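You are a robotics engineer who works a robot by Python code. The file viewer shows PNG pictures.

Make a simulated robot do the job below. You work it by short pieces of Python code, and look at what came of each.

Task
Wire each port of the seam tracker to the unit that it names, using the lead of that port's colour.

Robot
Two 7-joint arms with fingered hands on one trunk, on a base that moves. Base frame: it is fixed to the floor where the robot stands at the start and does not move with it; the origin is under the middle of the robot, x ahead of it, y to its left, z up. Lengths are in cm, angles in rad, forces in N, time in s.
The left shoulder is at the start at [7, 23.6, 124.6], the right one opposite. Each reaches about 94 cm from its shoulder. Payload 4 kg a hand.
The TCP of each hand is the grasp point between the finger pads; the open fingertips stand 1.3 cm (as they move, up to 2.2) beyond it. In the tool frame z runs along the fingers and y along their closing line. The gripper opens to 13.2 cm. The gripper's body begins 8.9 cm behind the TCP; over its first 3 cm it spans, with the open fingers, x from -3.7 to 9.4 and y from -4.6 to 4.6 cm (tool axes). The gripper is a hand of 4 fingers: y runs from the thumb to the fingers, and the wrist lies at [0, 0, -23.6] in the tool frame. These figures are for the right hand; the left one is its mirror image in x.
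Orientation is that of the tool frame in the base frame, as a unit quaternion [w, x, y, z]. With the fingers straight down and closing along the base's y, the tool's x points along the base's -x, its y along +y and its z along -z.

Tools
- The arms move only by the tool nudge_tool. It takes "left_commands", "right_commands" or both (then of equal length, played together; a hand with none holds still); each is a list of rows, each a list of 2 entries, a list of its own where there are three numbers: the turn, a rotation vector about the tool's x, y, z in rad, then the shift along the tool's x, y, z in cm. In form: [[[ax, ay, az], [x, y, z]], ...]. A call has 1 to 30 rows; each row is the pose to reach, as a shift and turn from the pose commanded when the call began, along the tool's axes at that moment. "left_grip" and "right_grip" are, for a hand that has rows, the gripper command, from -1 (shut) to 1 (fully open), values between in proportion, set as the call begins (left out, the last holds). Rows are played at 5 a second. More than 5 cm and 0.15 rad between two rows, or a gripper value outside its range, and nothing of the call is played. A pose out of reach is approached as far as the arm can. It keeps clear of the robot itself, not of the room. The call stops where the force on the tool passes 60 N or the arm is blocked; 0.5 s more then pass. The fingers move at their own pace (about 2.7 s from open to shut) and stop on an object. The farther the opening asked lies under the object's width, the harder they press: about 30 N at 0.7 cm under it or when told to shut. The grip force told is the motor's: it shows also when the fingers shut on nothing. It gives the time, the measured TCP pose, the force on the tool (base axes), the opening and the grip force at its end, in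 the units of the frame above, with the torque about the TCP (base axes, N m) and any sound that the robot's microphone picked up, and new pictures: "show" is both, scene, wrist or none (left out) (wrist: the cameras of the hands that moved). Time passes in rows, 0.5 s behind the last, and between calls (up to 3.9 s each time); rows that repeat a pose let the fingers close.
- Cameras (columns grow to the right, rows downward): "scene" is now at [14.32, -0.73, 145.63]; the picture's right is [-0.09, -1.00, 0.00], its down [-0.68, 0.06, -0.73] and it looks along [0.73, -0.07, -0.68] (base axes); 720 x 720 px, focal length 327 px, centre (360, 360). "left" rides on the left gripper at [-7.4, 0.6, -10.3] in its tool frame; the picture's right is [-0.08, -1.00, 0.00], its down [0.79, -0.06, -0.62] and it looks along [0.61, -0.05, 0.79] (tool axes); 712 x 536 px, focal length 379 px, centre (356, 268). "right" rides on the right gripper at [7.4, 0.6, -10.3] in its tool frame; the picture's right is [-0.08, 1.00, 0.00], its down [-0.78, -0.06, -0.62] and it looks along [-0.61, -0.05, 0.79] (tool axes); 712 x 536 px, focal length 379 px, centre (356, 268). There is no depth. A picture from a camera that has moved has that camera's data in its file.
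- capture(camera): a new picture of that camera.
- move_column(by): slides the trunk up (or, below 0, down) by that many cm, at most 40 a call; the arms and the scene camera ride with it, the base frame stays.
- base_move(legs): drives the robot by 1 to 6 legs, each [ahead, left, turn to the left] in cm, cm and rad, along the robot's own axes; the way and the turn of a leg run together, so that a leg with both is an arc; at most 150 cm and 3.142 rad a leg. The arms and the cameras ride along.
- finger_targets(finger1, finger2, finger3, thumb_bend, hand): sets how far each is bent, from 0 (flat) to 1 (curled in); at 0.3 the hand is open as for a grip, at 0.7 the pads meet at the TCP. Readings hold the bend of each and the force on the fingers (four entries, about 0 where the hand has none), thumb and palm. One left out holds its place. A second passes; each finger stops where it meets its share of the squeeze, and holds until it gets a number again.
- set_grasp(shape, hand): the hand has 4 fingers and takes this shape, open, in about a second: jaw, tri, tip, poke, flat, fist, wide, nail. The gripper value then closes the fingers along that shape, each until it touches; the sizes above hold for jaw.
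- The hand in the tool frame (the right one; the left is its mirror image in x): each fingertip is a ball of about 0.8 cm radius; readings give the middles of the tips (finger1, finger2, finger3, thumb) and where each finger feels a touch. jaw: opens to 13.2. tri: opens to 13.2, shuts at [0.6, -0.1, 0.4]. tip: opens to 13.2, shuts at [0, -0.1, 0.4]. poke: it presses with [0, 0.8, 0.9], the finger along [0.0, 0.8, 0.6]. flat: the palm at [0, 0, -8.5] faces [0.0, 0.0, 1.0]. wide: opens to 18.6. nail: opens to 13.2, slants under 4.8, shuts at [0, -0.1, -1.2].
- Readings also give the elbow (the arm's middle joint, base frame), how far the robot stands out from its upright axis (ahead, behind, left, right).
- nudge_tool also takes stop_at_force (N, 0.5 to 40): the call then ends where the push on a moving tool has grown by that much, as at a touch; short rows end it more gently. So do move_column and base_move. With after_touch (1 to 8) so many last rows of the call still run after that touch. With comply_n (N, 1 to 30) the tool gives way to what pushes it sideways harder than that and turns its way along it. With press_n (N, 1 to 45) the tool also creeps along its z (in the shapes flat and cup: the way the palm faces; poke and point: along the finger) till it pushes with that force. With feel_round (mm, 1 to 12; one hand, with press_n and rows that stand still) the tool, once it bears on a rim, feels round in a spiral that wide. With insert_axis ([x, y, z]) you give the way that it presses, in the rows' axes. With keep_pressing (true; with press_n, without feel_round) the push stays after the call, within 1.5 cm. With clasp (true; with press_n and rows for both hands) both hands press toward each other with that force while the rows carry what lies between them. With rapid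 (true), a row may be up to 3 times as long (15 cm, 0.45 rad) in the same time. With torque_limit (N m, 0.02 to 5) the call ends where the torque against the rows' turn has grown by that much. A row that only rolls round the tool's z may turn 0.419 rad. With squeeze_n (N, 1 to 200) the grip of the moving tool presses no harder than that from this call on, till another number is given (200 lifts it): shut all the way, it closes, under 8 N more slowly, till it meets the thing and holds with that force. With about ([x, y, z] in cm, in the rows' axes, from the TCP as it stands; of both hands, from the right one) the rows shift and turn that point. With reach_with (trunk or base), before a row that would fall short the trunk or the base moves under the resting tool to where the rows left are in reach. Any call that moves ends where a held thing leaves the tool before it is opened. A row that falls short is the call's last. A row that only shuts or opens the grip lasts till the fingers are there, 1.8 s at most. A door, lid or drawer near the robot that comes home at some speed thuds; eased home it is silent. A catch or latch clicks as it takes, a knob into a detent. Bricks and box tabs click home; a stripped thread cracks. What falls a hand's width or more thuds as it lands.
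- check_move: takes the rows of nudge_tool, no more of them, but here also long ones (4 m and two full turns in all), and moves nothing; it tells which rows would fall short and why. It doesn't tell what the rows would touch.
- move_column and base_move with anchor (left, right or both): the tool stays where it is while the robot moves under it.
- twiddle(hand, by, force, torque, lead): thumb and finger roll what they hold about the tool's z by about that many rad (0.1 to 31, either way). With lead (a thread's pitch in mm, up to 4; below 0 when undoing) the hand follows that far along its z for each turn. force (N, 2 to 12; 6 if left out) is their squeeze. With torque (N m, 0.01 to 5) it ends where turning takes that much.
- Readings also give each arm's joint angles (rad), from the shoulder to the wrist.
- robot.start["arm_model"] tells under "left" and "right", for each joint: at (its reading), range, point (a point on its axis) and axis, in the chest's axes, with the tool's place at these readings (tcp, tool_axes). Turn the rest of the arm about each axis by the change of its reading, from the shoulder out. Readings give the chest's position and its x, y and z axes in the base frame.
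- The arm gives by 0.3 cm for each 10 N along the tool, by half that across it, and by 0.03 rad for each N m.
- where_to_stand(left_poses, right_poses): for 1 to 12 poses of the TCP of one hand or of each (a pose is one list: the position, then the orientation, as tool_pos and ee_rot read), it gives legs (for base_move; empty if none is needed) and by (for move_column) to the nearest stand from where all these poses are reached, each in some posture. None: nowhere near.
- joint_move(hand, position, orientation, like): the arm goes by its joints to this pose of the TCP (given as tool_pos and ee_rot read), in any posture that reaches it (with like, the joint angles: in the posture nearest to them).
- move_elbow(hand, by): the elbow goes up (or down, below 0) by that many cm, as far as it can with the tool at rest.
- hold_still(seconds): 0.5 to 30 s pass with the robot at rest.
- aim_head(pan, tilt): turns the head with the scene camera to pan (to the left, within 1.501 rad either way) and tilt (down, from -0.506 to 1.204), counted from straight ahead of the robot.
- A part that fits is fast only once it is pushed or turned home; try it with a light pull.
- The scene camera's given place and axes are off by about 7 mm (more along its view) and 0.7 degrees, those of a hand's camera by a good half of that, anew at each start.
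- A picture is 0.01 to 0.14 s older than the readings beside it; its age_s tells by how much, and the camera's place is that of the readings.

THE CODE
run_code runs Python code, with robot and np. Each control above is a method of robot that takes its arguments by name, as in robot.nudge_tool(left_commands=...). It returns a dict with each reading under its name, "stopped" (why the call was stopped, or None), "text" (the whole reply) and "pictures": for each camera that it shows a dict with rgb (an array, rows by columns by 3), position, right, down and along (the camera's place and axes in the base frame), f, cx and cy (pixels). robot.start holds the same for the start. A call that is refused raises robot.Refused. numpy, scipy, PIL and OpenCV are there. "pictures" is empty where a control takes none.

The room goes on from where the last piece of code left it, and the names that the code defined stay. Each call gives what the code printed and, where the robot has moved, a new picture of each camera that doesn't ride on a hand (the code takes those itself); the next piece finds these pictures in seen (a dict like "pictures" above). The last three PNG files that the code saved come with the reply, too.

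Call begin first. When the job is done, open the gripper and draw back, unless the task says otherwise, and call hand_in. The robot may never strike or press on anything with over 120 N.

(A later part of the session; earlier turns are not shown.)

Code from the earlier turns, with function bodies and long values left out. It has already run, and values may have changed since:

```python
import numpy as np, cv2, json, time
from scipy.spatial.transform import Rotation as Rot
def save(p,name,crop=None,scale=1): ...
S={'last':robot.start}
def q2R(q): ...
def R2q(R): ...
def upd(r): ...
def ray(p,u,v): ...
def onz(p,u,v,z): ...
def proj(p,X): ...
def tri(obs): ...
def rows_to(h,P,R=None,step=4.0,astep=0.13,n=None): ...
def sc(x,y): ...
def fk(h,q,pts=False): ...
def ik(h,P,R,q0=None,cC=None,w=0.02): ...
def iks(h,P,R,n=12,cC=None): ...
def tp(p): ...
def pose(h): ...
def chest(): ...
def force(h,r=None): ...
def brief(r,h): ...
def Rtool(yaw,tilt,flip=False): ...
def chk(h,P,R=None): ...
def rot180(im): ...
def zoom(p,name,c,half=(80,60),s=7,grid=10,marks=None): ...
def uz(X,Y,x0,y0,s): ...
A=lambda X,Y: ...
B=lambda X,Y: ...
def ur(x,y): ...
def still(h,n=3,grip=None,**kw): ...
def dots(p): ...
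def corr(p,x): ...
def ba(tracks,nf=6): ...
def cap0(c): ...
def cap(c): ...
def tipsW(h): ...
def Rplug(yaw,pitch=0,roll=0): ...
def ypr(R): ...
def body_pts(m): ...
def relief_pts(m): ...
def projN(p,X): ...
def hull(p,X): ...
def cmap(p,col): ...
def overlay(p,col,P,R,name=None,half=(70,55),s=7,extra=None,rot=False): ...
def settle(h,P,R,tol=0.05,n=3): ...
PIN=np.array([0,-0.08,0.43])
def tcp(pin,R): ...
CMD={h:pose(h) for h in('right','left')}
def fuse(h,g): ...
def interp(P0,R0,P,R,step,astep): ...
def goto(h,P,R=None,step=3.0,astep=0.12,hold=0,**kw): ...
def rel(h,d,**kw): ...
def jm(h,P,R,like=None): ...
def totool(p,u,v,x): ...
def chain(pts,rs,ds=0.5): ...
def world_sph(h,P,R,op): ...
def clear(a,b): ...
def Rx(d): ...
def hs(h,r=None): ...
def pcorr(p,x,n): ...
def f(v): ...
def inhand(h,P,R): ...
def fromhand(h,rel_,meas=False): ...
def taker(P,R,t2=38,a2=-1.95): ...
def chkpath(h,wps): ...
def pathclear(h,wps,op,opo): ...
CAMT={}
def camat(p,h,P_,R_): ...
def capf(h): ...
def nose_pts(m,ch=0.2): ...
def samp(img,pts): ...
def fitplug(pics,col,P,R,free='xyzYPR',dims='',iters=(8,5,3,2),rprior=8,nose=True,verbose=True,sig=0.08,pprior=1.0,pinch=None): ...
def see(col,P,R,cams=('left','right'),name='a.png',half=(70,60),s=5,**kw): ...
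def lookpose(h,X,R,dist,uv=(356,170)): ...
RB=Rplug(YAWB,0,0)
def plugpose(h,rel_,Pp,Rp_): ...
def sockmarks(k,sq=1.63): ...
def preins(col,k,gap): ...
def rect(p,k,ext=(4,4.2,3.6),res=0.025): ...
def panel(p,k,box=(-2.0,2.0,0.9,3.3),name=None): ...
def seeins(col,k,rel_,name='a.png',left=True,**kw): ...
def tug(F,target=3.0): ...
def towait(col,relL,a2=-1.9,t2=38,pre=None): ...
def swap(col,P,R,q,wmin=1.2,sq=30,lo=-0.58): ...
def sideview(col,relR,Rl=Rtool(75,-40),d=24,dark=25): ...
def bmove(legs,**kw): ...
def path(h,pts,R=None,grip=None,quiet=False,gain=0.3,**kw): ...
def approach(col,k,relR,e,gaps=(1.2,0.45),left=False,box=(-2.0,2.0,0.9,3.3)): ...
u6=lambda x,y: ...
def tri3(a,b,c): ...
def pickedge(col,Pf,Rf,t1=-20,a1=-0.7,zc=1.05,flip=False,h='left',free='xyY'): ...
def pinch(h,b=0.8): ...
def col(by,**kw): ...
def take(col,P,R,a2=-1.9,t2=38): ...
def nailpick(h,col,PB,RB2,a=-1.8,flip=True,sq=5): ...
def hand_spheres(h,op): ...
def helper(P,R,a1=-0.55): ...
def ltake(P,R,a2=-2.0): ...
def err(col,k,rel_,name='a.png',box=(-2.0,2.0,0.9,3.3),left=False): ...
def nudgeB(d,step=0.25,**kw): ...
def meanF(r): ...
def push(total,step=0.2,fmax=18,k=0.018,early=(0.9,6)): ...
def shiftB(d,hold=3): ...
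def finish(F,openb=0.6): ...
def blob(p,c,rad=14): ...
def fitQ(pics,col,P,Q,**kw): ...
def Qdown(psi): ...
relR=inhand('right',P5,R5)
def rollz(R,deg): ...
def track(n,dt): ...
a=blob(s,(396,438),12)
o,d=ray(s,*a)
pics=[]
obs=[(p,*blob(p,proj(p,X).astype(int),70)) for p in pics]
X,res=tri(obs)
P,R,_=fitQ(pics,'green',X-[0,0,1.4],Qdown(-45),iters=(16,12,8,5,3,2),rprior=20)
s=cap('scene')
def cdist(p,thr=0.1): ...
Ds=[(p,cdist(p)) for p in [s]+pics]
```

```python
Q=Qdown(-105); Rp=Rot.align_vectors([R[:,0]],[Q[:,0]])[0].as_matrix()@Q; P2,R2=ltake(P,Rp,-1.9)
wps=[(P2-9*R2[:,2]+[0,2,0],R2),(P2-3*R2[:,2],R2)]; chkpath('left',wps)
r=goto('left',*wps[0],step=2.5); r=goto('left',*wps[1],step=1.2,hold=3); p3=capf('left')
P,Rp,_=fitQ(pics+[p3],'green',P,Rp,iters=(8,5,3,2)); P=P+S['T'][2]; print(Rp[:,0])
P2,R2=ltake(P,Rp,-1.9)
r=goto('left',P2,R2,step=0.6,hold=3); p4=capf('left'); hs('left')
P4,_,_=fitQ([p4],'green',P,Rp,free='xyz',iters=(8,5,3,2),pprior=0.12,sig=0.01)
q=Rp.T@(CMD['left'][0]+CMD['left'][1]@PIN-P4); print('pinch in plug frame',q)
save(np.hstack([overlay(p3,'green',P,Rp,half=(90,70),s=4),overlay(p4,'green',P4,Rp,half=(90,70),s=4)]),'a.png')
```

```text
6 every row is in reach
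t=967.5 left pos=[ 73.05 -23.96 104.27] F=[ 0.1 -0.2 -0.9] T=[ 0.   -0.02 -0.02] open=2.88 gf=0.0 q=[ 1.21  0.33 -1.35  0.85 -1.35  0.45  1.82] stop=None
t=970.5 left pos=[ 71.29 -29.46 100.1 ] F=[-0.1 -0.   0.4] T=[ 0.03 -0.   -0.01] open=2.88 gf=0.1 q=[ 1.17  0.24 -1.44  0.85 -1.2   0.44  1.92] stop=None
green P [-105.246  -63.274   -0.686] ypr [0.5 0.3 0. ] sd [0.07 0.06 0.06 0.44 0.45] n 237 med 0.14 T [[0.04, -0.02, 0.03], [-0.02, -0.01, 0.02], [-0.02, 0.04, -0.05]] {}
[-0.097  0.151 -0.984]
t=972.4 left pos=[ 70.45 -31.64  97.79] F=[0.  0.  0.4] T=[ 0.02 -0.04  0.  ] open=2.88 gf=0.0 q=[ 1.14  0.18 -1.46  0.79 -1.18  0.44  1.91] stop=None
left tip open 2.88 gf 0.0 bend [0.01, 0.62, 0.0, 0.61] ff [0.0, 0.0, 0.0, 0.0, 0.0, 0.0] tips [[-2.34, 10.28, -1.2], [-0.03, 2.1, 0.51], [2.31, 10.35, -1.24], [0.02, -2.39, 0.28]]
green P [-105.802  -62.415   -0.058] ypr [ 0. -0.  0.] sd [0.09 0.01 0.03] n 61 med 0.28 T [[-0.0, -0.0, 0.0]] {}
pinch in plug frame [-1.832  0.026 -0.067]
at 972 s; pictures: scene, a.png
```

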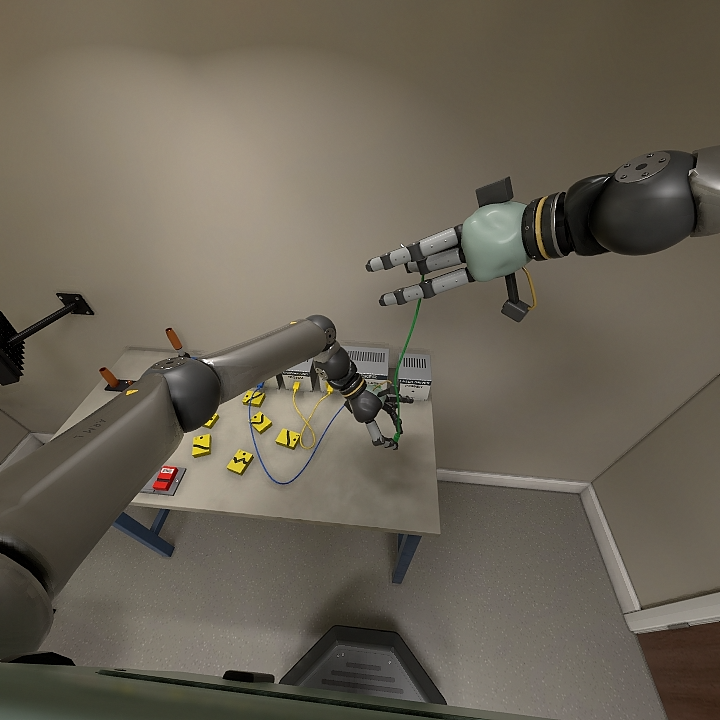

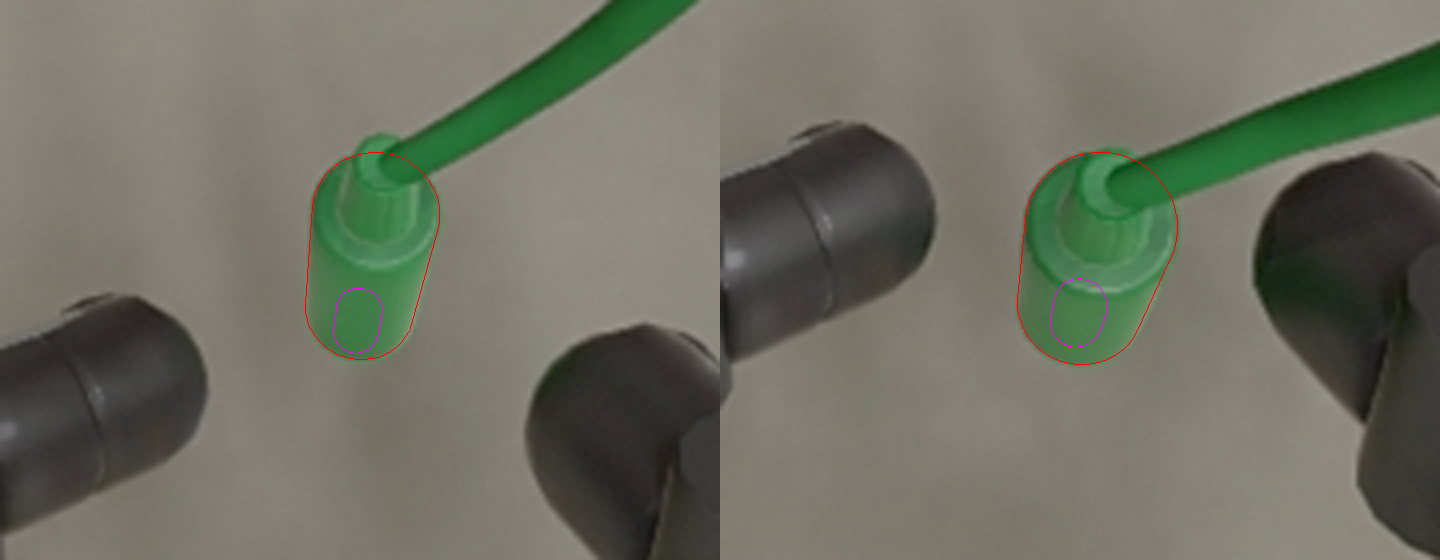

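```python
goto('left',CMD['left'][0]+Rp@[-0.05,-0.02,0.14],gain=0,quiet=True,hold=2)
p4=capf('left'); P4,_,_=fitQ([p4],'green',P4,Rp,free='xyz',iters=(5,3,2),pprior=0.08,sig=0.01)
a_=overlay(p4,'green',P4,Rp,half=(90,70),s=4)
r=still('left',10,-1,squeeze_n=20); hs('left'); print(r.get('left_touch')); hs('right')
p5=capf('left'); P5,R5,_=fitQ([p5],'green',P4,Rp,iters=(8,5,3,2),pprior=0.15,sig=0.01,rprior=5)
print(Rp.T@(P5-P4)); save(np.hstack([a_,overlay(p5,'green',P5,R5,half=(90,70),s=4)]),'a.png'); relL=inhand('left',P5,R5)
```

```text
green P [-105.823  -62.379   -0.029] ypr [ 0. -0.  0.] sd [0.07 0.01 0.02] n 61 med 0.33 T [[-0.0, 0.0, 0.0]] {}
left tip open 0.97 gf 8.7 bend [0.24, 0.69, 0.18, 0.66] ff [0.0, 8.5, 0.0, 0.0, 8.6, 0.0] tips [[-2.28, 8.03, 0.3], [0.07, 0.97, 0.52], [2.29, 8.58, 0.1], [-0.02, -1.47, 0.38]]
[None, [0.1, 0.51, 0.45], None, [0.11, -0.8, 0.3]]
right tip open 0.92 gf 19.6 bend [0.26, 0.69, 0.27, 0.66] ff [0.1, 18.4, 0.1, 0.1, 18.6, 0.0] tips [[2.29, 7.78, 0.41], [-0.02, 1.05, 0.5], [-2.37, 7.63, 0.24], [0.06, -1.36, 0.27]]
green P [-105.784  -62.316    0.065] ypr [ 1.3 -0.   0. ] sd [0.14 0.02 0.03 2.44 2.81] n 29 med 0.1 T [[0.0, 0.0, 0.0]] {}
[0.039 0.062 0.094]
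at 976 s; pictures: scene, a.png
```

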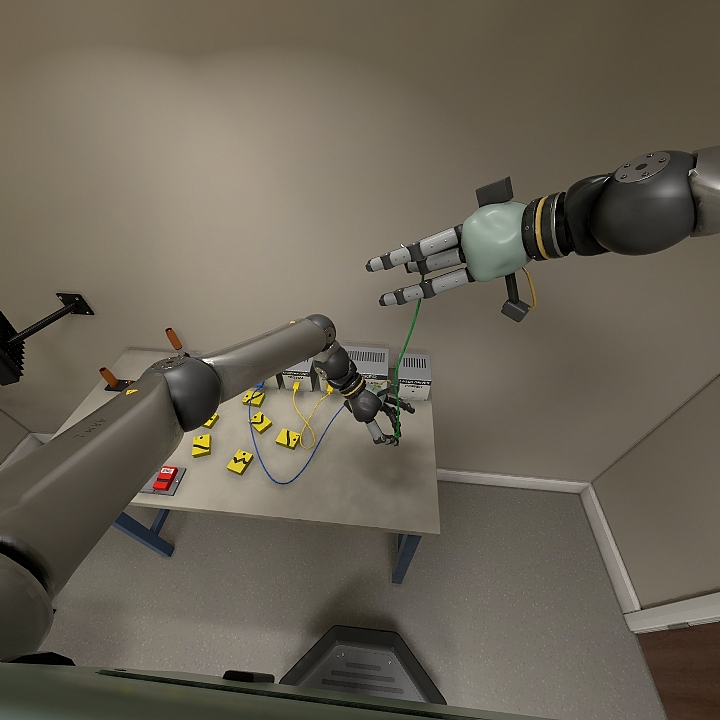

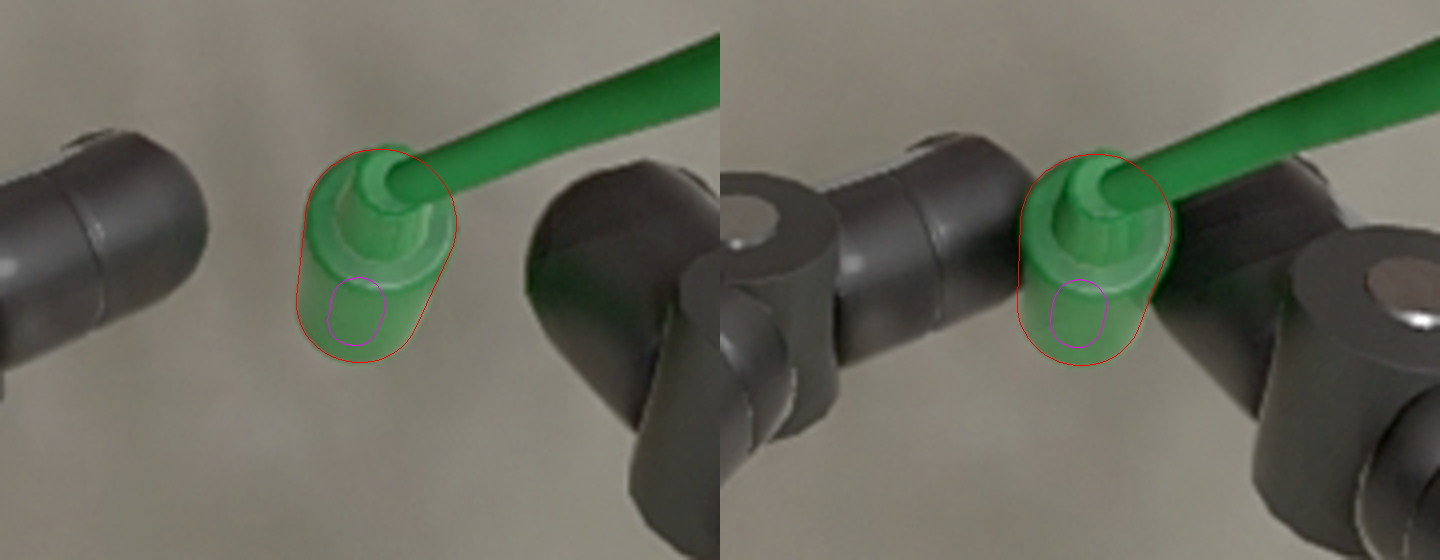

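```python
r=still('left',8); hs('left'); print(r.get('left_touch')); print([l for l in r['text'].split('\n') if 'squeeze' in l or 'note' in l])
r=still('left',8,-1,squeeze_n=20); hs('left'); print(r.get('left_touch'))
overlay(capf('left'),'green',*fromhand('left',relL),half=(90,70),s=5,name='a.png');
```

```text
left tip open 0.97 gf 9.2 bend [0.24, 0.69, 0.18, 0.66] ff [0.0, 8.6, 0.1, 0.0, 8.5, 0.1] tips [[-2.28, 8.03, 0.3], [0.07, 0.97, 0.52], [2.29, 8.58, 0.1], [-0.02, -1.47, 0.38]]
[None, [0.15, 0.5, 0.41], None, [0.06, -0.83, 0.31]]
[]
left tip open 0.97 gf 9.1 bend [0.24, 0.69, 0.18, 0.66] ff [0.0, 8.5, 0.0, 0.0, 8.5, 0.0] tips [[-2.28, 8.03, 0.3], [0.07, 0.97, 0.52], [2.29, 8.58, 0.1], [-0.02, -1.47, 0.38]]
[None, [0.12, 0.49, 0.46], None, [0.11, -0.83, 0.27]]
at 980 s; pictures: scene, a.png
```

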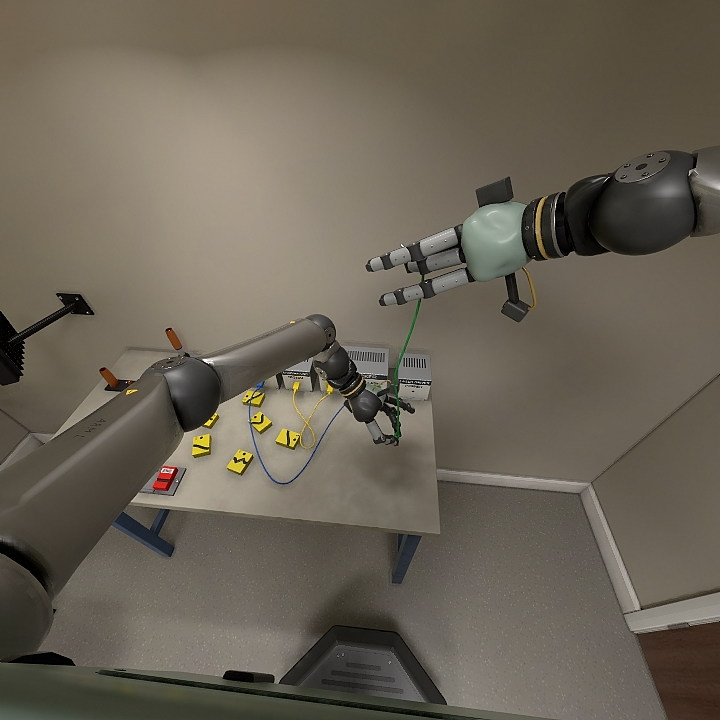

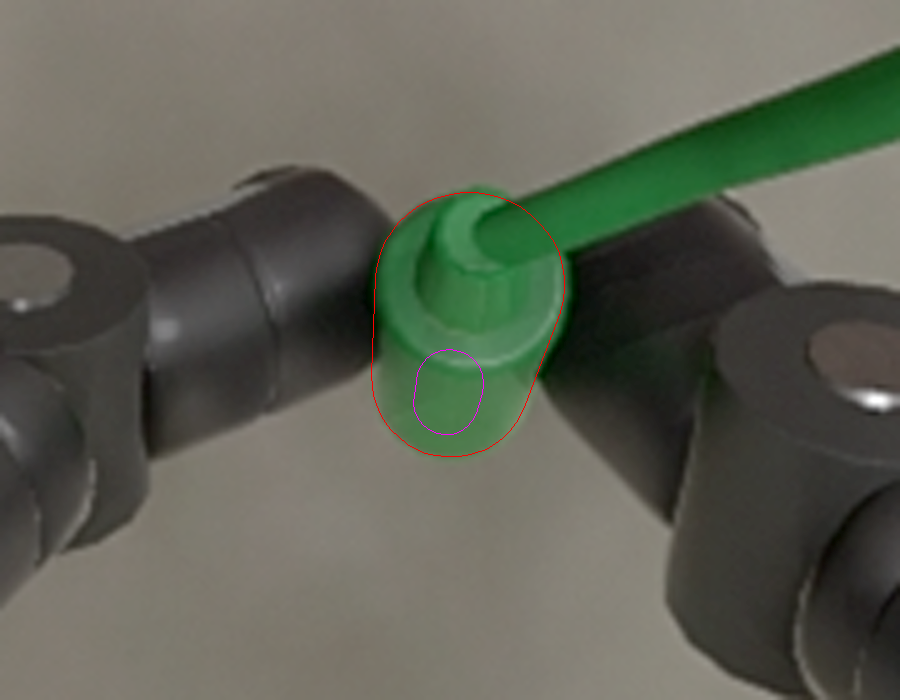

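```python
r=still('left',5,-0.68); hs('left')
goto('left',CMD['left'][0]+Rp@[0,0,0.16],gain=0,quiet=True,hold=6)
p4=capf('left'); P4,R4,_=fitQ([p4],'green',P4,Rp,free='xyz',iters=(8,5,3,2),pprior=0.1,sig=0.01)
print('pinch in plug frame',Rp.T@(CMD['left'][0]+CMD['left'][1]@PIN-P4))
a_=overlay(p4,'green',P4,Rp,half=(90,70),s=4)
r=still('left',10,-1,squeeze_n=20); hs('left'); print(r.get('left_touch')); hs('right')
p5=capf('left'); P5,R5,_=fitQ([p5],'green',P4,Rp,iters=(8,5,3,2),pprior=0.15,sig=0.01,rprior=5)
print(Rp.T@(P5-P4)); save(np.hstack([a_,overlay(p5,'green',P5,R5,half=(90,70),s=4)]),'a.png'); relL=inhand('left',P5,R5)
```

```text
left tip open 2.17 gf 0.1 bend [0.0, 0.64, 0.01, 0.63] ff [0.0, 0.0, 0.0, 0.1, 0.1, 0.0] tips [[-2.3, 10.26, -1.24], [-0.01, 1.79, 0.51], [2.34, 10.11, -1.23], [-0.04, -2.02, 0.3]]
green P [-105.847  -62.54    -0.154] ypr [ 0. -0.  0.] sd [0.09 0.02 0.03] n 61 med 0.82 T [[-0.0, -0.0, -0.0]] {}
pinch in plug frame [-1.837  0.131  0.328]
left tip open 0.76 gf 20.1 bend [0.26, 0.69, 0.26, 0.68] ff [0.1, 16.6, 0.0, 0.0, 16.6, 0.0] tips [[-2.23, 7.84, 0.4], [0.1, 0.99, 0.53], [2.28, 7.83, 0.38], [-0.02, -1.19, 0.38]]
[None, [-0.13, 0.58, 0.61], None, [-0.05, -0.68, 0.48]]
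right tip open 0.92 gf 20.4 bend [0.26, 0.69, 0.27, 0.66] ff [0.0, 18.6, 0.2, 0.1, 18.6, 0.0] tips [[2.29, 7.78, 0.41], [-0.02, 1.05, 0.5], [-2.37, 7.63, 0.24], [0.06, -1.36, 0.27]]
green P [-105.895  -62.44    -0.237] ypr [0.8 2.7 0. ] sd [0.14 0.04 0.04 0.91 1.25] n 24 med 0.14 T [[-0.0, 0.0, -0.0]] {}
[-0.048  0.1   -0.084]
at 986 s; pictures: scene, a.png
```

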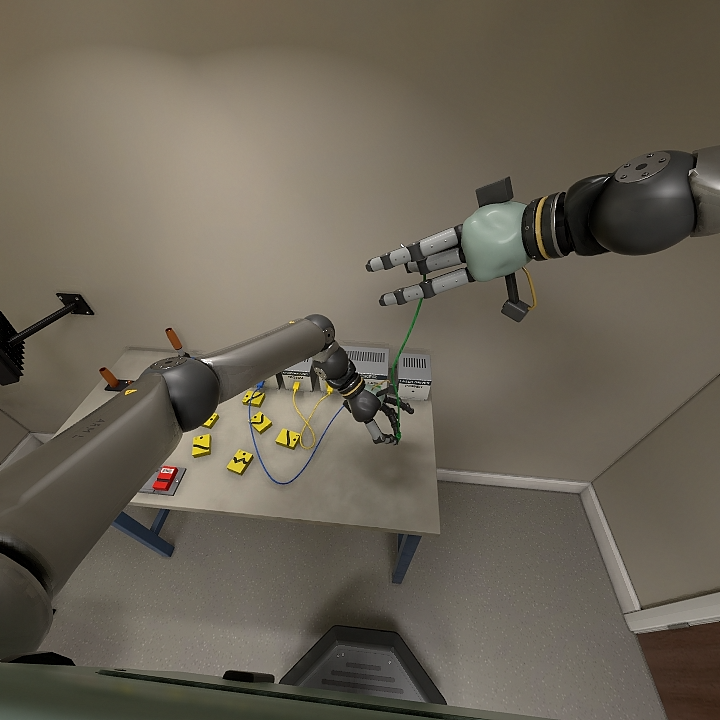

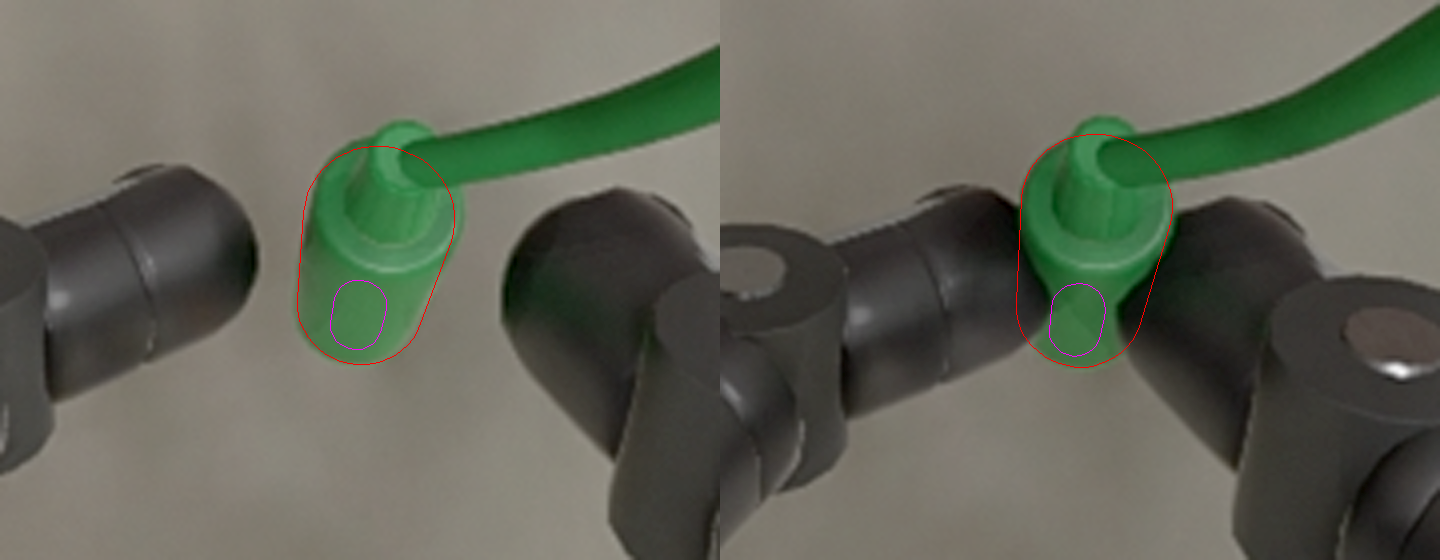

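```python
r=still('left',5,-0.62); hs('left')
upd(robot.hold_still(seconds=6))
Rn=R5
for i in range(2):
    p4=capf('left'); P4,Rn,_=fitQ([p4],'green',P4,Rn,iters=(8,5,3,2),pprior=0.15,sig=0.01,rprior=6)
    print('pinch in plug frame',Rn.T@(CMD['left'][0]+CMD['left'][1]@PIN-P4),'rel ypr',ypr(Rp.T@Rn)); upd(robot.hold_still(seconds=0.6))
overlay(p4,'green',P4,Rn,half=(90,70),s=6,name='a.png');
```

```text
left tip open 2.6 gf 0.0 bend [0.01, 0.62, 0.02, 0.62] ff [0.0, 0.0, 0.0, 0.1, 0.0, 0.0] tips [[-2.29, 10.21, -1.2], [0.02, 2.04, 0.55], [2.28, 10.25, -1.19], [0.05, -2.18, 0.33]]
green P [-106.55   -61.072    4.943] ypr [-1.4 -1.6  0. ] sd [0.11 0.02 0.03 0.5  1.05] n 64 med 0.25 T [[-0.0, 0.0, 0.0]] {}
pinch in plug frame [-1.826  0.04   0.329] rel ypr [-0.656  1.076  0.067]
green P [-105.131  -63.677    1.93 ] ypr [-0.1 -0.1 -0. ] sd [0.11 0.02 0.03 0.51 1.06] n 64 med 0.25 T [[-0.0, -0.0, 0.0]] {}
pinch in plug frame [-1.81   0.041  0.324] rel ypr [-0.716  0.989  0.068]
at 996 s; pictures: scene, a.png
```

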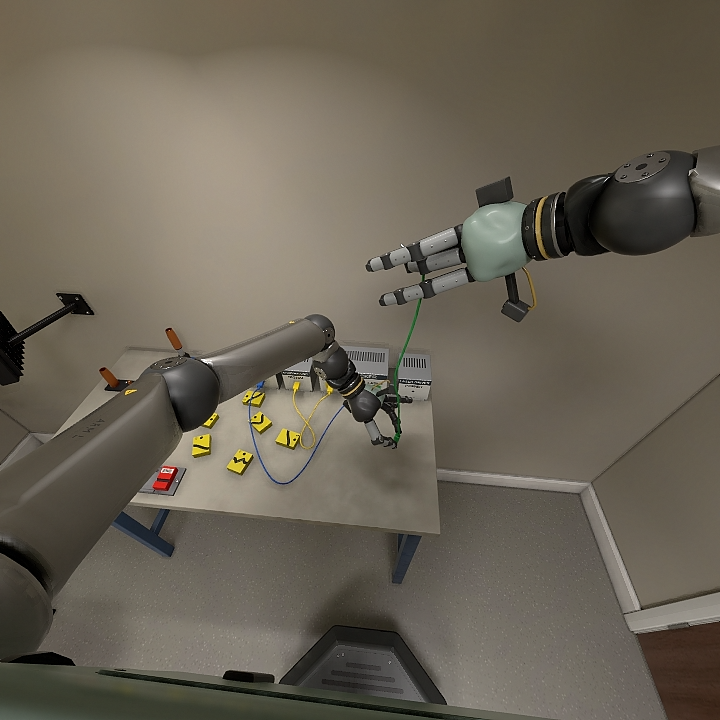

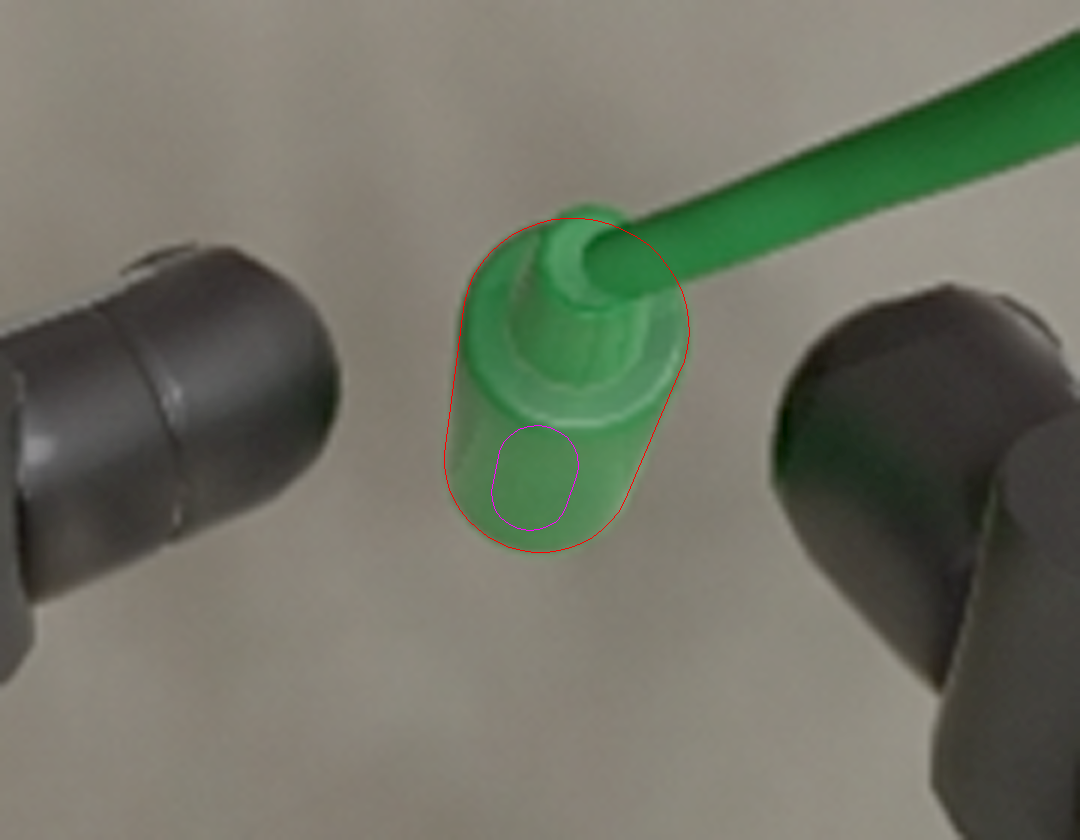

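```python
goto('left',CMD['left'][0]+Rn@[-0.05,-0.04,-0.2],gain=0,quiet=True,hold=3)
p4=capf('left'); P4,Rn,_=fitQ([p4],'green',P4,Rn,iters=(8,5,3,2),pprior=0.1,sig=0.01,rprior=2)
q=Rn.T@(CMD['left'][0]+CMD['left'][1]@PIN-P4); print('pinch in plug frame',q)
a_=overlay(p4,'green',P4,Rn,half=(90,70),s=4)
if abs(q[2]-0.12)<0.07:
    r=still('left',10,-1,squeeze_n=20); hs('left'); print(r.get('left_touch')); hs('right')
p5=capf('left'); P5,R5,_=fitQ([p5],'green',P4,Rn,iters=(8,5,3,2),pprior=0.15,sig=0.01,rprior=4)
print(Rp.T@(P5-P4)); save(np.hstack([a_,overlay(p5,'green',P5,R5,half=(90,70),s=4)]),'a.png'); relL=inhand('left',P5,R5)
```

```text
green P [-105.081  -63.776    1.779] ypr [-0.2 -0.3 -0. ] sd [0.08 0.02 0.03 0.5  0.82] n 58 med 0.18 T [[-0.0, 0.0, 0.0]] {}
pinch in plug frame [-1.846 -0.018  0.106]
left tip open 1.01 gf 19.4 bend [0.24, 0.69, 0.25, 0.67] ff [0.1, 17.5, 0.0, 0.0, 17.4, 0.0] tips [[-2.28, 8.0, 0.3], [0.06, 1.11, 0.41], [2.29, 7.85, 0.32], [0.01, -1.39, 0.33]]
[None, [0.03, 0.66, 0.4], None, [0.0, -0.75, 0.3]]
right tip open 0.92 gf 20.2 bend [0.26, 0.69, 0.27, 0.66] ff [0.0, 18.5, 0.0, 0.0, 18.6, 0.1] tips [[2.29, 7.78, 0.41], [-0.02, 1.05, 0.5], [-2.37, 7.63, 0.24], [0.06, -1.36, 0.27]]
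green P [-104.893  -64.061    1.264] ypr [ 1.7  0.4 -0. ] sd [0.14 0.03 0.04 1.7  2.21] n 26 med 0.12 T [[0.0, 0.0, 0.0]] {}
[0.018 0.006 0.036]
at 1000 s; pictures: scene, a.png
```

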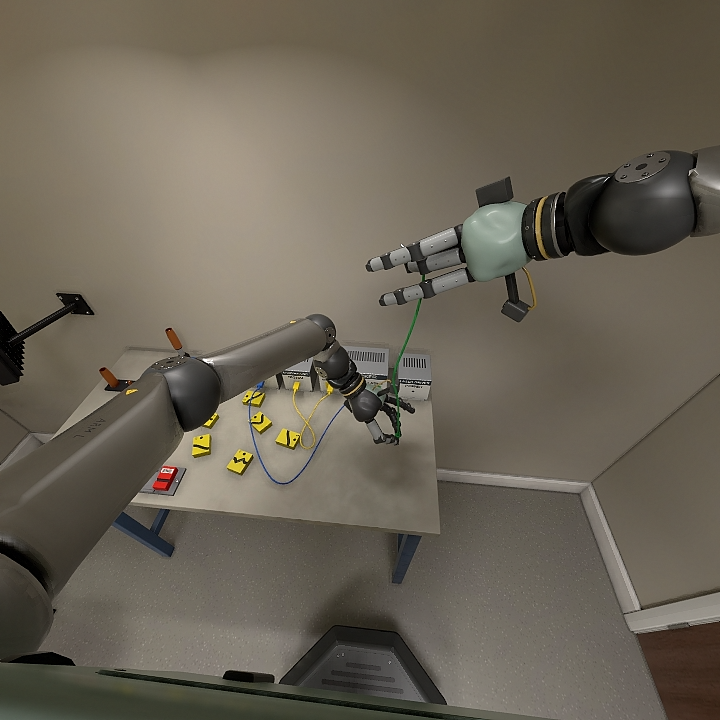

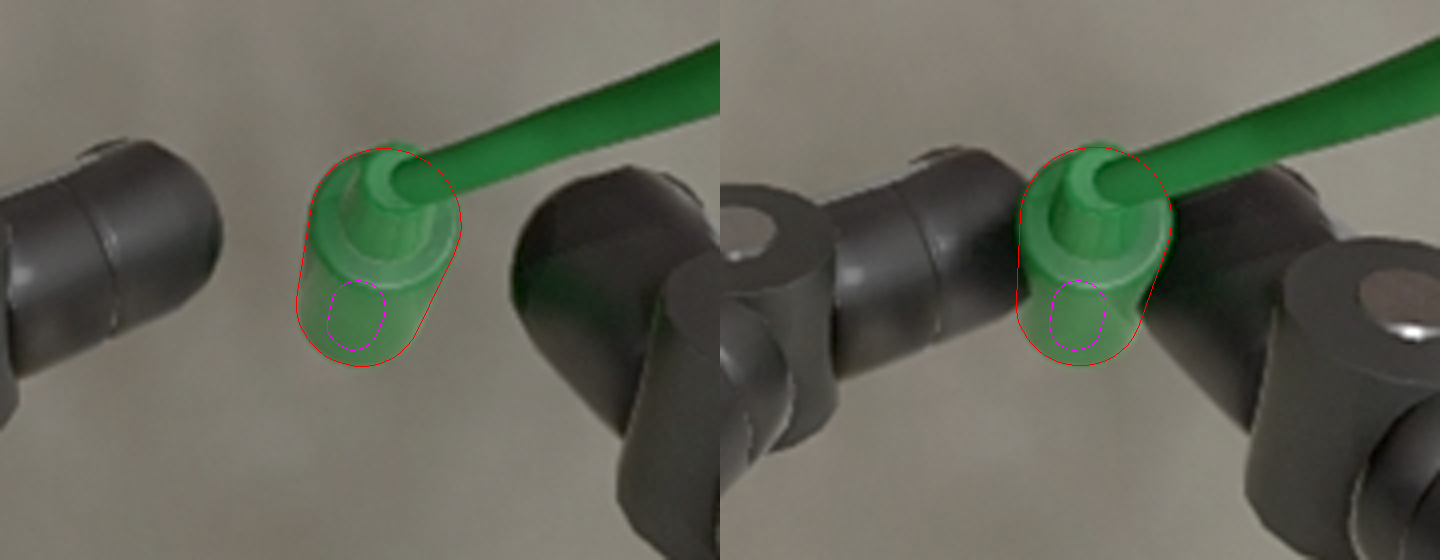

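```python
def mv(h,wps,op=1.0,opo=1.0,minc=3,**kw):
    out=pathclear(h,wps,op,opo); assert min(o[0] for o in out)>minc
    p0,R0=CMD[h]; rows=[]; cur=(p0,R0)
    for P_,R_ in wps:
        for q in interp(*cur,P_,R_,8,0.3): rows.append([Rot.from_matrix(R0.T@q[1]).as_rotvec().tolist(),(R0.T@(q[0]-p0)).tolist()])
        cur=(np.array(P_,float),R_)
    t=robot.check_move(**{h+'_commands':rows})['text'].split('\n')[0]; print(t); assert 'every row' in t
    for P_,R_ in wps:
        r=goto(h,P_,R_,**kw); assert not r['stopped']
    return r
mv('right',[([69,-44,137],Rtool(40,55))],step=1.3,astep=0.08)
mv('left',[([72,-26,103],Rtool(70,-15,True)),([73,-22,109],Rtool(35,15,True)),([74,-20,116],Rtool(0,40,True))],step=1.3,astep=0.09)
mv('right',[([73,-46,119],Rtool(0,38))],step=1.3,astep=0.08)
hs('left'); hs('right')
save(np.hstack([overlay(capf(h),'green',*fromhand(h,rl),half=(90,70),s=4,rot=True) for h,rl in(('left',relL),('right',relR))]),'a.png')
```

```text
clearance, lowest z [(23.8, 134.0)]
every row is in reach
t=1002.5 right pos=[ 68.91 -44.12 136.9 ] F=[ 0.5 -0.2  0.6] T=[ 0.02 -0.01  0.02] open=0.92 gf=20.0 q=[ 1.82  1.29 -1.45  2.35 -0.89 -0.09  0.43] stop=None
clearance, lowest z [(16.03, 95.1), (6.01, 101.9), (5.8, 107.8)]
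every row is in reach
t=1004.7 left pos=[ 71.96 -26.   103.03] F=[-0.3  0.4 -0.3] T=[-0.01  0.01 -0.02] open=1.01 gf=19.7 q=[ 1.38  0.27 -1.63  1.23 -1.25  0.08  2.17] stop=None
t=1006.9 left pos=[ 72.86 -22.04 109.06] F=[-0.3 -0.2 -1.4] T=[-0.01 -0.01  0.02] open=1.01 gf=19.7 q=[ 1.75  0.14 -2.    1.52 -1.28 -0.04  1.99] stop=None
t=1009.8 left pos=[ 73.98 -19.93 115.99] F=[ 1.   0.5 -0.6] T=[-0.02 -0.03  0.02] open=1.01 gf=20.0 q=[ 1.94  0.32 -2.11  2.03 -1.11 -0.56  1.66] stop=None
clearance, lowest z [(4.62, 116.4)]
every row is in reach
t=1013.3 right pos=[ 73.08 -45.83 119.1 ] F=[ 0.  -0.2  0.4] T=[-0.02 -0.01 -0.01] open=0.92 gf=19.5 q=[ 1.78  0.78 -1.8   2.17 -1.28 -0.58  1.34] stop=None
left tip open 1.01 gf 19.9 bend [0.24, 0.69, 0.25, 0.67] ff [0.0, 17.6, 0.1, 0.0, 17.5, 0.0] tips [[-2.28, 8.0, 0.3], [0.06, 1.11, 0.41], [2.29, 7.85, 0.32], [0.01, -1.39, 0.33]]
right tip open 0.92 gf 19.5 bend [0.26, 0.69, 0.27, 0.66] ff [0.1, 18.5, 0.0, 0.0, 18.5, 0.1] tips [[2.29, 7.78, 0.41], [-0.02, 1.05, 0.5], [-2.37, 7.63, 0.24], [0.06, -1.36, 0.27]]
at 1014 s; pictures: scene, a.png
```

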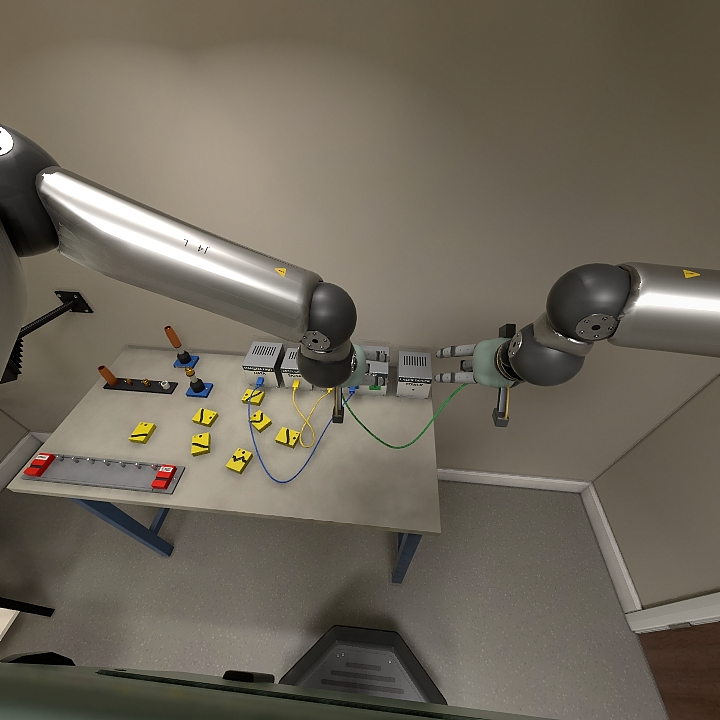

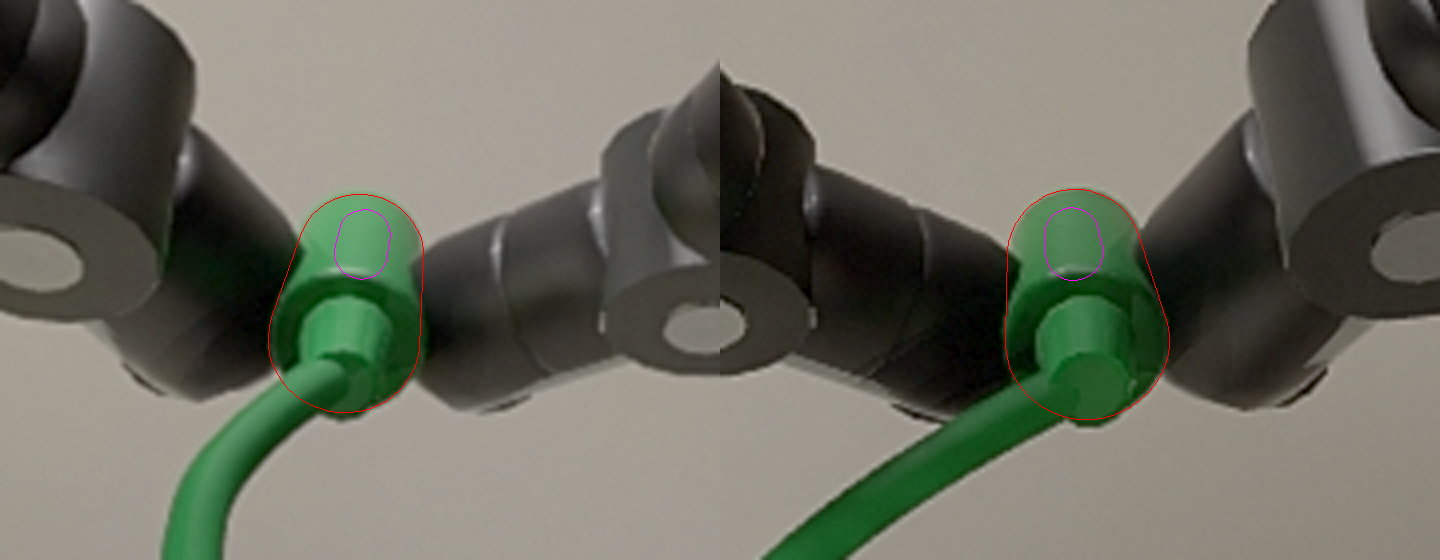

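```python
mv('left',[([77,-12,120],Rtool(0,40,True))],step=1.5)
r=col(-20)
upd(robot.finger_targets(hand='right',finger1=0.4,finger3=0)); hs('right')
HH='right'
p=capf('right'); P,R=fromhand('right',relR); P,R,_=fitQ([p],'green',P,R,iters=(5,3,2),pprior=0.1,sig=0.01,rprior=3); relR=inhand('right',P,R); print(relR[0],ypr(Rtool(0,38)@relR[1]))
mv('right',[plugpose('right',relR,preins('green','pow',5)+[0,0,7],RB)],step=1.5)
r=goto('right',*plugpose('right',relR,preins('green','pow',3),RB),step=0.7,stop_at_force=4,hold=2)
e=err('green','pow',relR); save(rot180(capf('right')['rgb']),'b.png',scale=1.4)
```

```text
clearance, lowest z [(5.45, 113.9)]
every row is in reach
t=1017.4 left pos=[ 76.97 -12.1  119.9 ] F=[-0.  -0.3 -0.3] T=[-0.04 -0.03  0.02] open=1.01 gf=20.2 q=[ 2.03  0.58 -2.13  2.05 -1.02 -0.49  1.39] stop=None
t=1020.5 right pos=[ 72.97 -45.79  99.07] F=[-0.3  0.4 -0.3] T=[-0.01  0.01 -0.03] open=0.92 gf=20.4 q=[ 1.78  0.78 -1.81  2.16 -1.27 -0.59  1.33] stop=None
t=1020.5 left pos=[ 76.95 -12.07 100.1 ] F=[0.7 0.2 0. ] T=[-0.03 -0.03  0.01] open=1.01 gf=19.5 q=[ 2.04  0.57 -2.15  2.05 -1.   -0.48  1.39] stop=None
[-72.8, 21.2]
right fingers open 7.38 gf 18.4 bend [0.32, 0.69, 0.0, 0.66] ff [0.1, 18.0, 0.0, 0.0, 17.9, 0.1] tips [[2.29, 7.31, 0.46], [-0.02, 1.05, 0.5], [-2.32, 10.28, -1.31], [0.06, -1.36, 0.27]]
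green P [ 77.872 -44.084  97.66 ] ypr [-1.7  0.9  0. ] sd [0.1  0.02 0.03 1.08 1.76] n 27 med 0.1 T [[-0.0, -0.0, -0.0]] {}
[-1.538 -0.361  1.427] [-3.463  1.46  -0.065]
clearance, lowest z [(7.86, 91.2)]
every row is in reach
t=1024.8 right pos=[ 85.54 -37.15  93.77] F=[-0.1  0.4  0.2] T=[0.01 0.06 0.  ] open=7.38 gf=18.4 q=[ 1.65  0.44 -1.83  1.57 -1.02 -0.48  1.  ] stop=None
t=1028.6 right pos=[ 87.62 -37.02  86.76] F=[ 0.4 -0.2 -1.3] T=[-0.03  0.03 -0.01] open=7.38 gf=17.8 q=[ 1.53  0.39 -1.88  1.41 -0.85 -0.5   0.87] stop=None
panel pow shift [-0.001 -0.15   0.05 ] score 0.97
nose tip - socket (in,left,up) [-3.    0.16 -0.06] ypr [ 0. -0.  0.]
at 1029 s; pictures: scene, a.png, b.png
```

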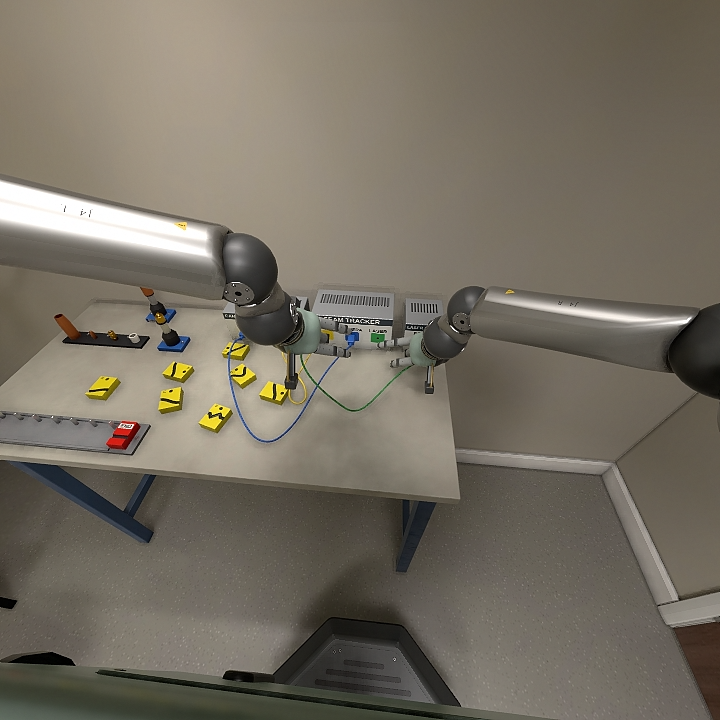

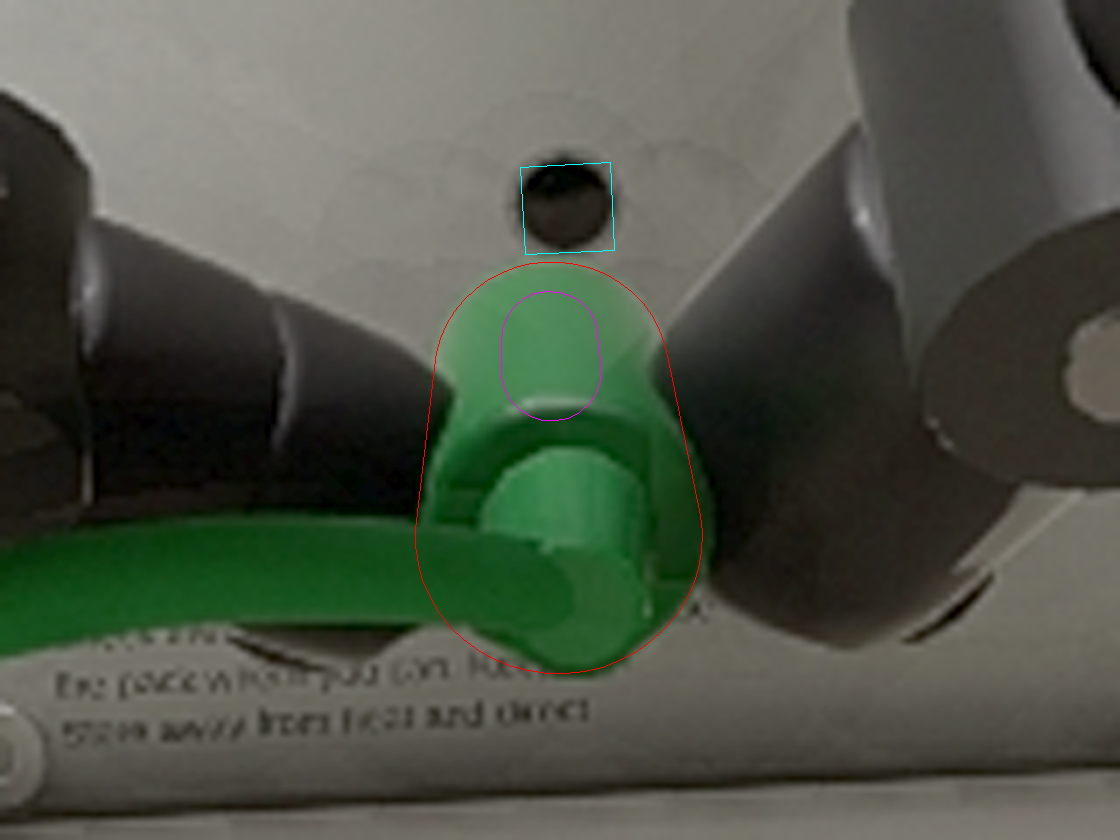

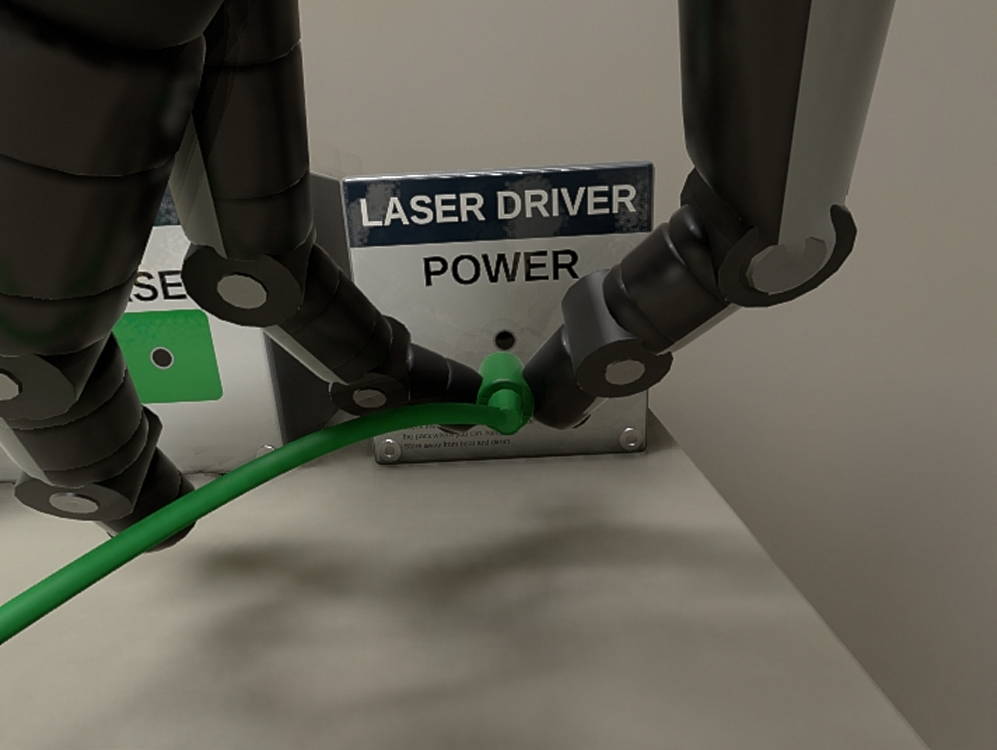

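```python
p=capf('right'); P,R=fromhand('right',relR); P,R,_=fitQ([p],'green',P,R,iters=(4,3,2),pprior=0.06,sig=0.01,rprior=1.5); relR2=inhand('right',P,R); print(relR2[0],ypr(Rtool(0,38)@relR2[1]))
e=approach('green','pow',relR,e)
if max(abs(e[1]),abs(e[2]))<0.08:
    F,snap=push(2.2,early=(0.7,5)); print(snap)
e=err('green','pow',relR); save(rot180(capf('right')['rgb']),'b.png',scale=1.4); hs('right')
```

```text
green P [ 89.965 -36.501  86.602] ypr [-0.3  0.   0. ] sd [0.06 0.02 0.02 0.73 0.91] n 27 med 0.31 T [[0.0, -0.0, -0.0]] {}
[-1.533 -0.361  1.434] [-3.772  1.462 -0.058]
t=1030.3 right pos=[ 89.45 -37.22  86.81] F=[-0.6 -0.  -0.1] T=[-0.03 -0.02  0.  ] open=7.38 gf=17.9 q=[ 1.52  0.36 -1.89  1.33 -0.82 -0.46  0.83] stop=None
panel pow shift [-0.002 -0.2   -0.   ] score 0.96
nose tip - socket (in,left,up) [-1.2   0.05  0.05] ypr [ 0. -0.  0.]
t=1031.1 right pos=[ 90.14 -37.35  86.81] F=[-0.2 -0.1 -0.4] T=[ 0.01 -0.02  0.  ] open=7.38 gf=17.7 q=[ 1.52  0.35 -1.89  1.29 -0.81 -0.44  0.81] stop=None
panel pow shift [-0.001 -0.125  0.05 ] score 0.97
nose tip - socket (in,left,up) [-0.45 -0.07 -0.05] ypr [ 0. -0.  0.]
t=1031.8 right pos=[ 90.24 -37.26  86.77] F=[-0.6  0.1  0.3] T=[0.02 0.01 0.01] open=7.39 gf=18.0 q=[ 1.52  0.35 -1.89  1.29 -0.81 -0.44  0.81] stop=None
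panel pow shift [-0.001 -0.15   0.1  ] score 0.96
nose tip - socket (in,left,up) [-0.4   0.02 -0.05] ypr [ 0. -0.  0.]
0.2 pos [ 90.44 -37.28  86.69] F [ 0.1  0.2 -0.1] ff [0.1, 18.1, 0.1, 0.0, 18.1, 0.0] None
0.4 pos [ 90.44 -37.3   86.93] F [-2.  -0.8 -0.1] ff [0.1, 18.2, 0.1, 0.0, 19.0, 0.0] None
0.6 pos [ 90.72 -37.34  86.92] F [-3.8 -0.5  0.4] ff [0.0, 18.6, 0.0, 0.0, 18.9, 0.1] None
0.8 pos [ 90.86 -37.32  86.94] F [-5.8 -0.7  0.2] ff [0.0, 18.8, 0.0, 0.0, 19.3, 0.0] None
1.0 pos [ 90.81 -37.36  86.91] F [-7.3 -0.5  0.5] ff [0.1, 19.1, 0.0, 0.1, 19.6, 0.1] None
1.2 pos [ 90.99 -37.22  86.75] F [-9.9 -1.1  0.6] ff [0.0, 19.3, 0.1, 0.0, 20.3, 0.1] None
  >> heard: snap
1.4 pos [ 91.29 -37.28  86.82] F [-9.  -0.9  0.3] ff [0.0, 19.6, 0.0, 0.0, 20.2, 0.0] None
1.6 pos [ 91.43 -37.27  86.88] F [-10.2  -1.2   0.7] ff [0.1, 19.5, 0.1, 0.1, 20.5, 0.0] None
1.8 pos [ 91.46 -37.27  86.88] F [-13.3  -0.7   1.3] ff [0.0, 20.1, 0.1, 0.0, 20.4, 0.0] None
True
panel pow shift [-0.002 -0.275  0.125] score 0.81
nose tip - socket (in,left,up) [ 1.4   0.05 -0.03] ypr [ 0. -0.  0.]
right fingers open 7.38 gf 20.2 bend [0.32, 0.7, 0.0, 0.66] ff [0.0, 20.1, 0.1, 0.0, 20.4, 0.0] tips [[2.3, 7.21, 0.43], [0.0, 1.03, 0.44], [-2.32, 10.28, -1.31], [0.06, -1.36, 0.27]]
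at 1042 s; pictures: scene, a.png, b.png
```

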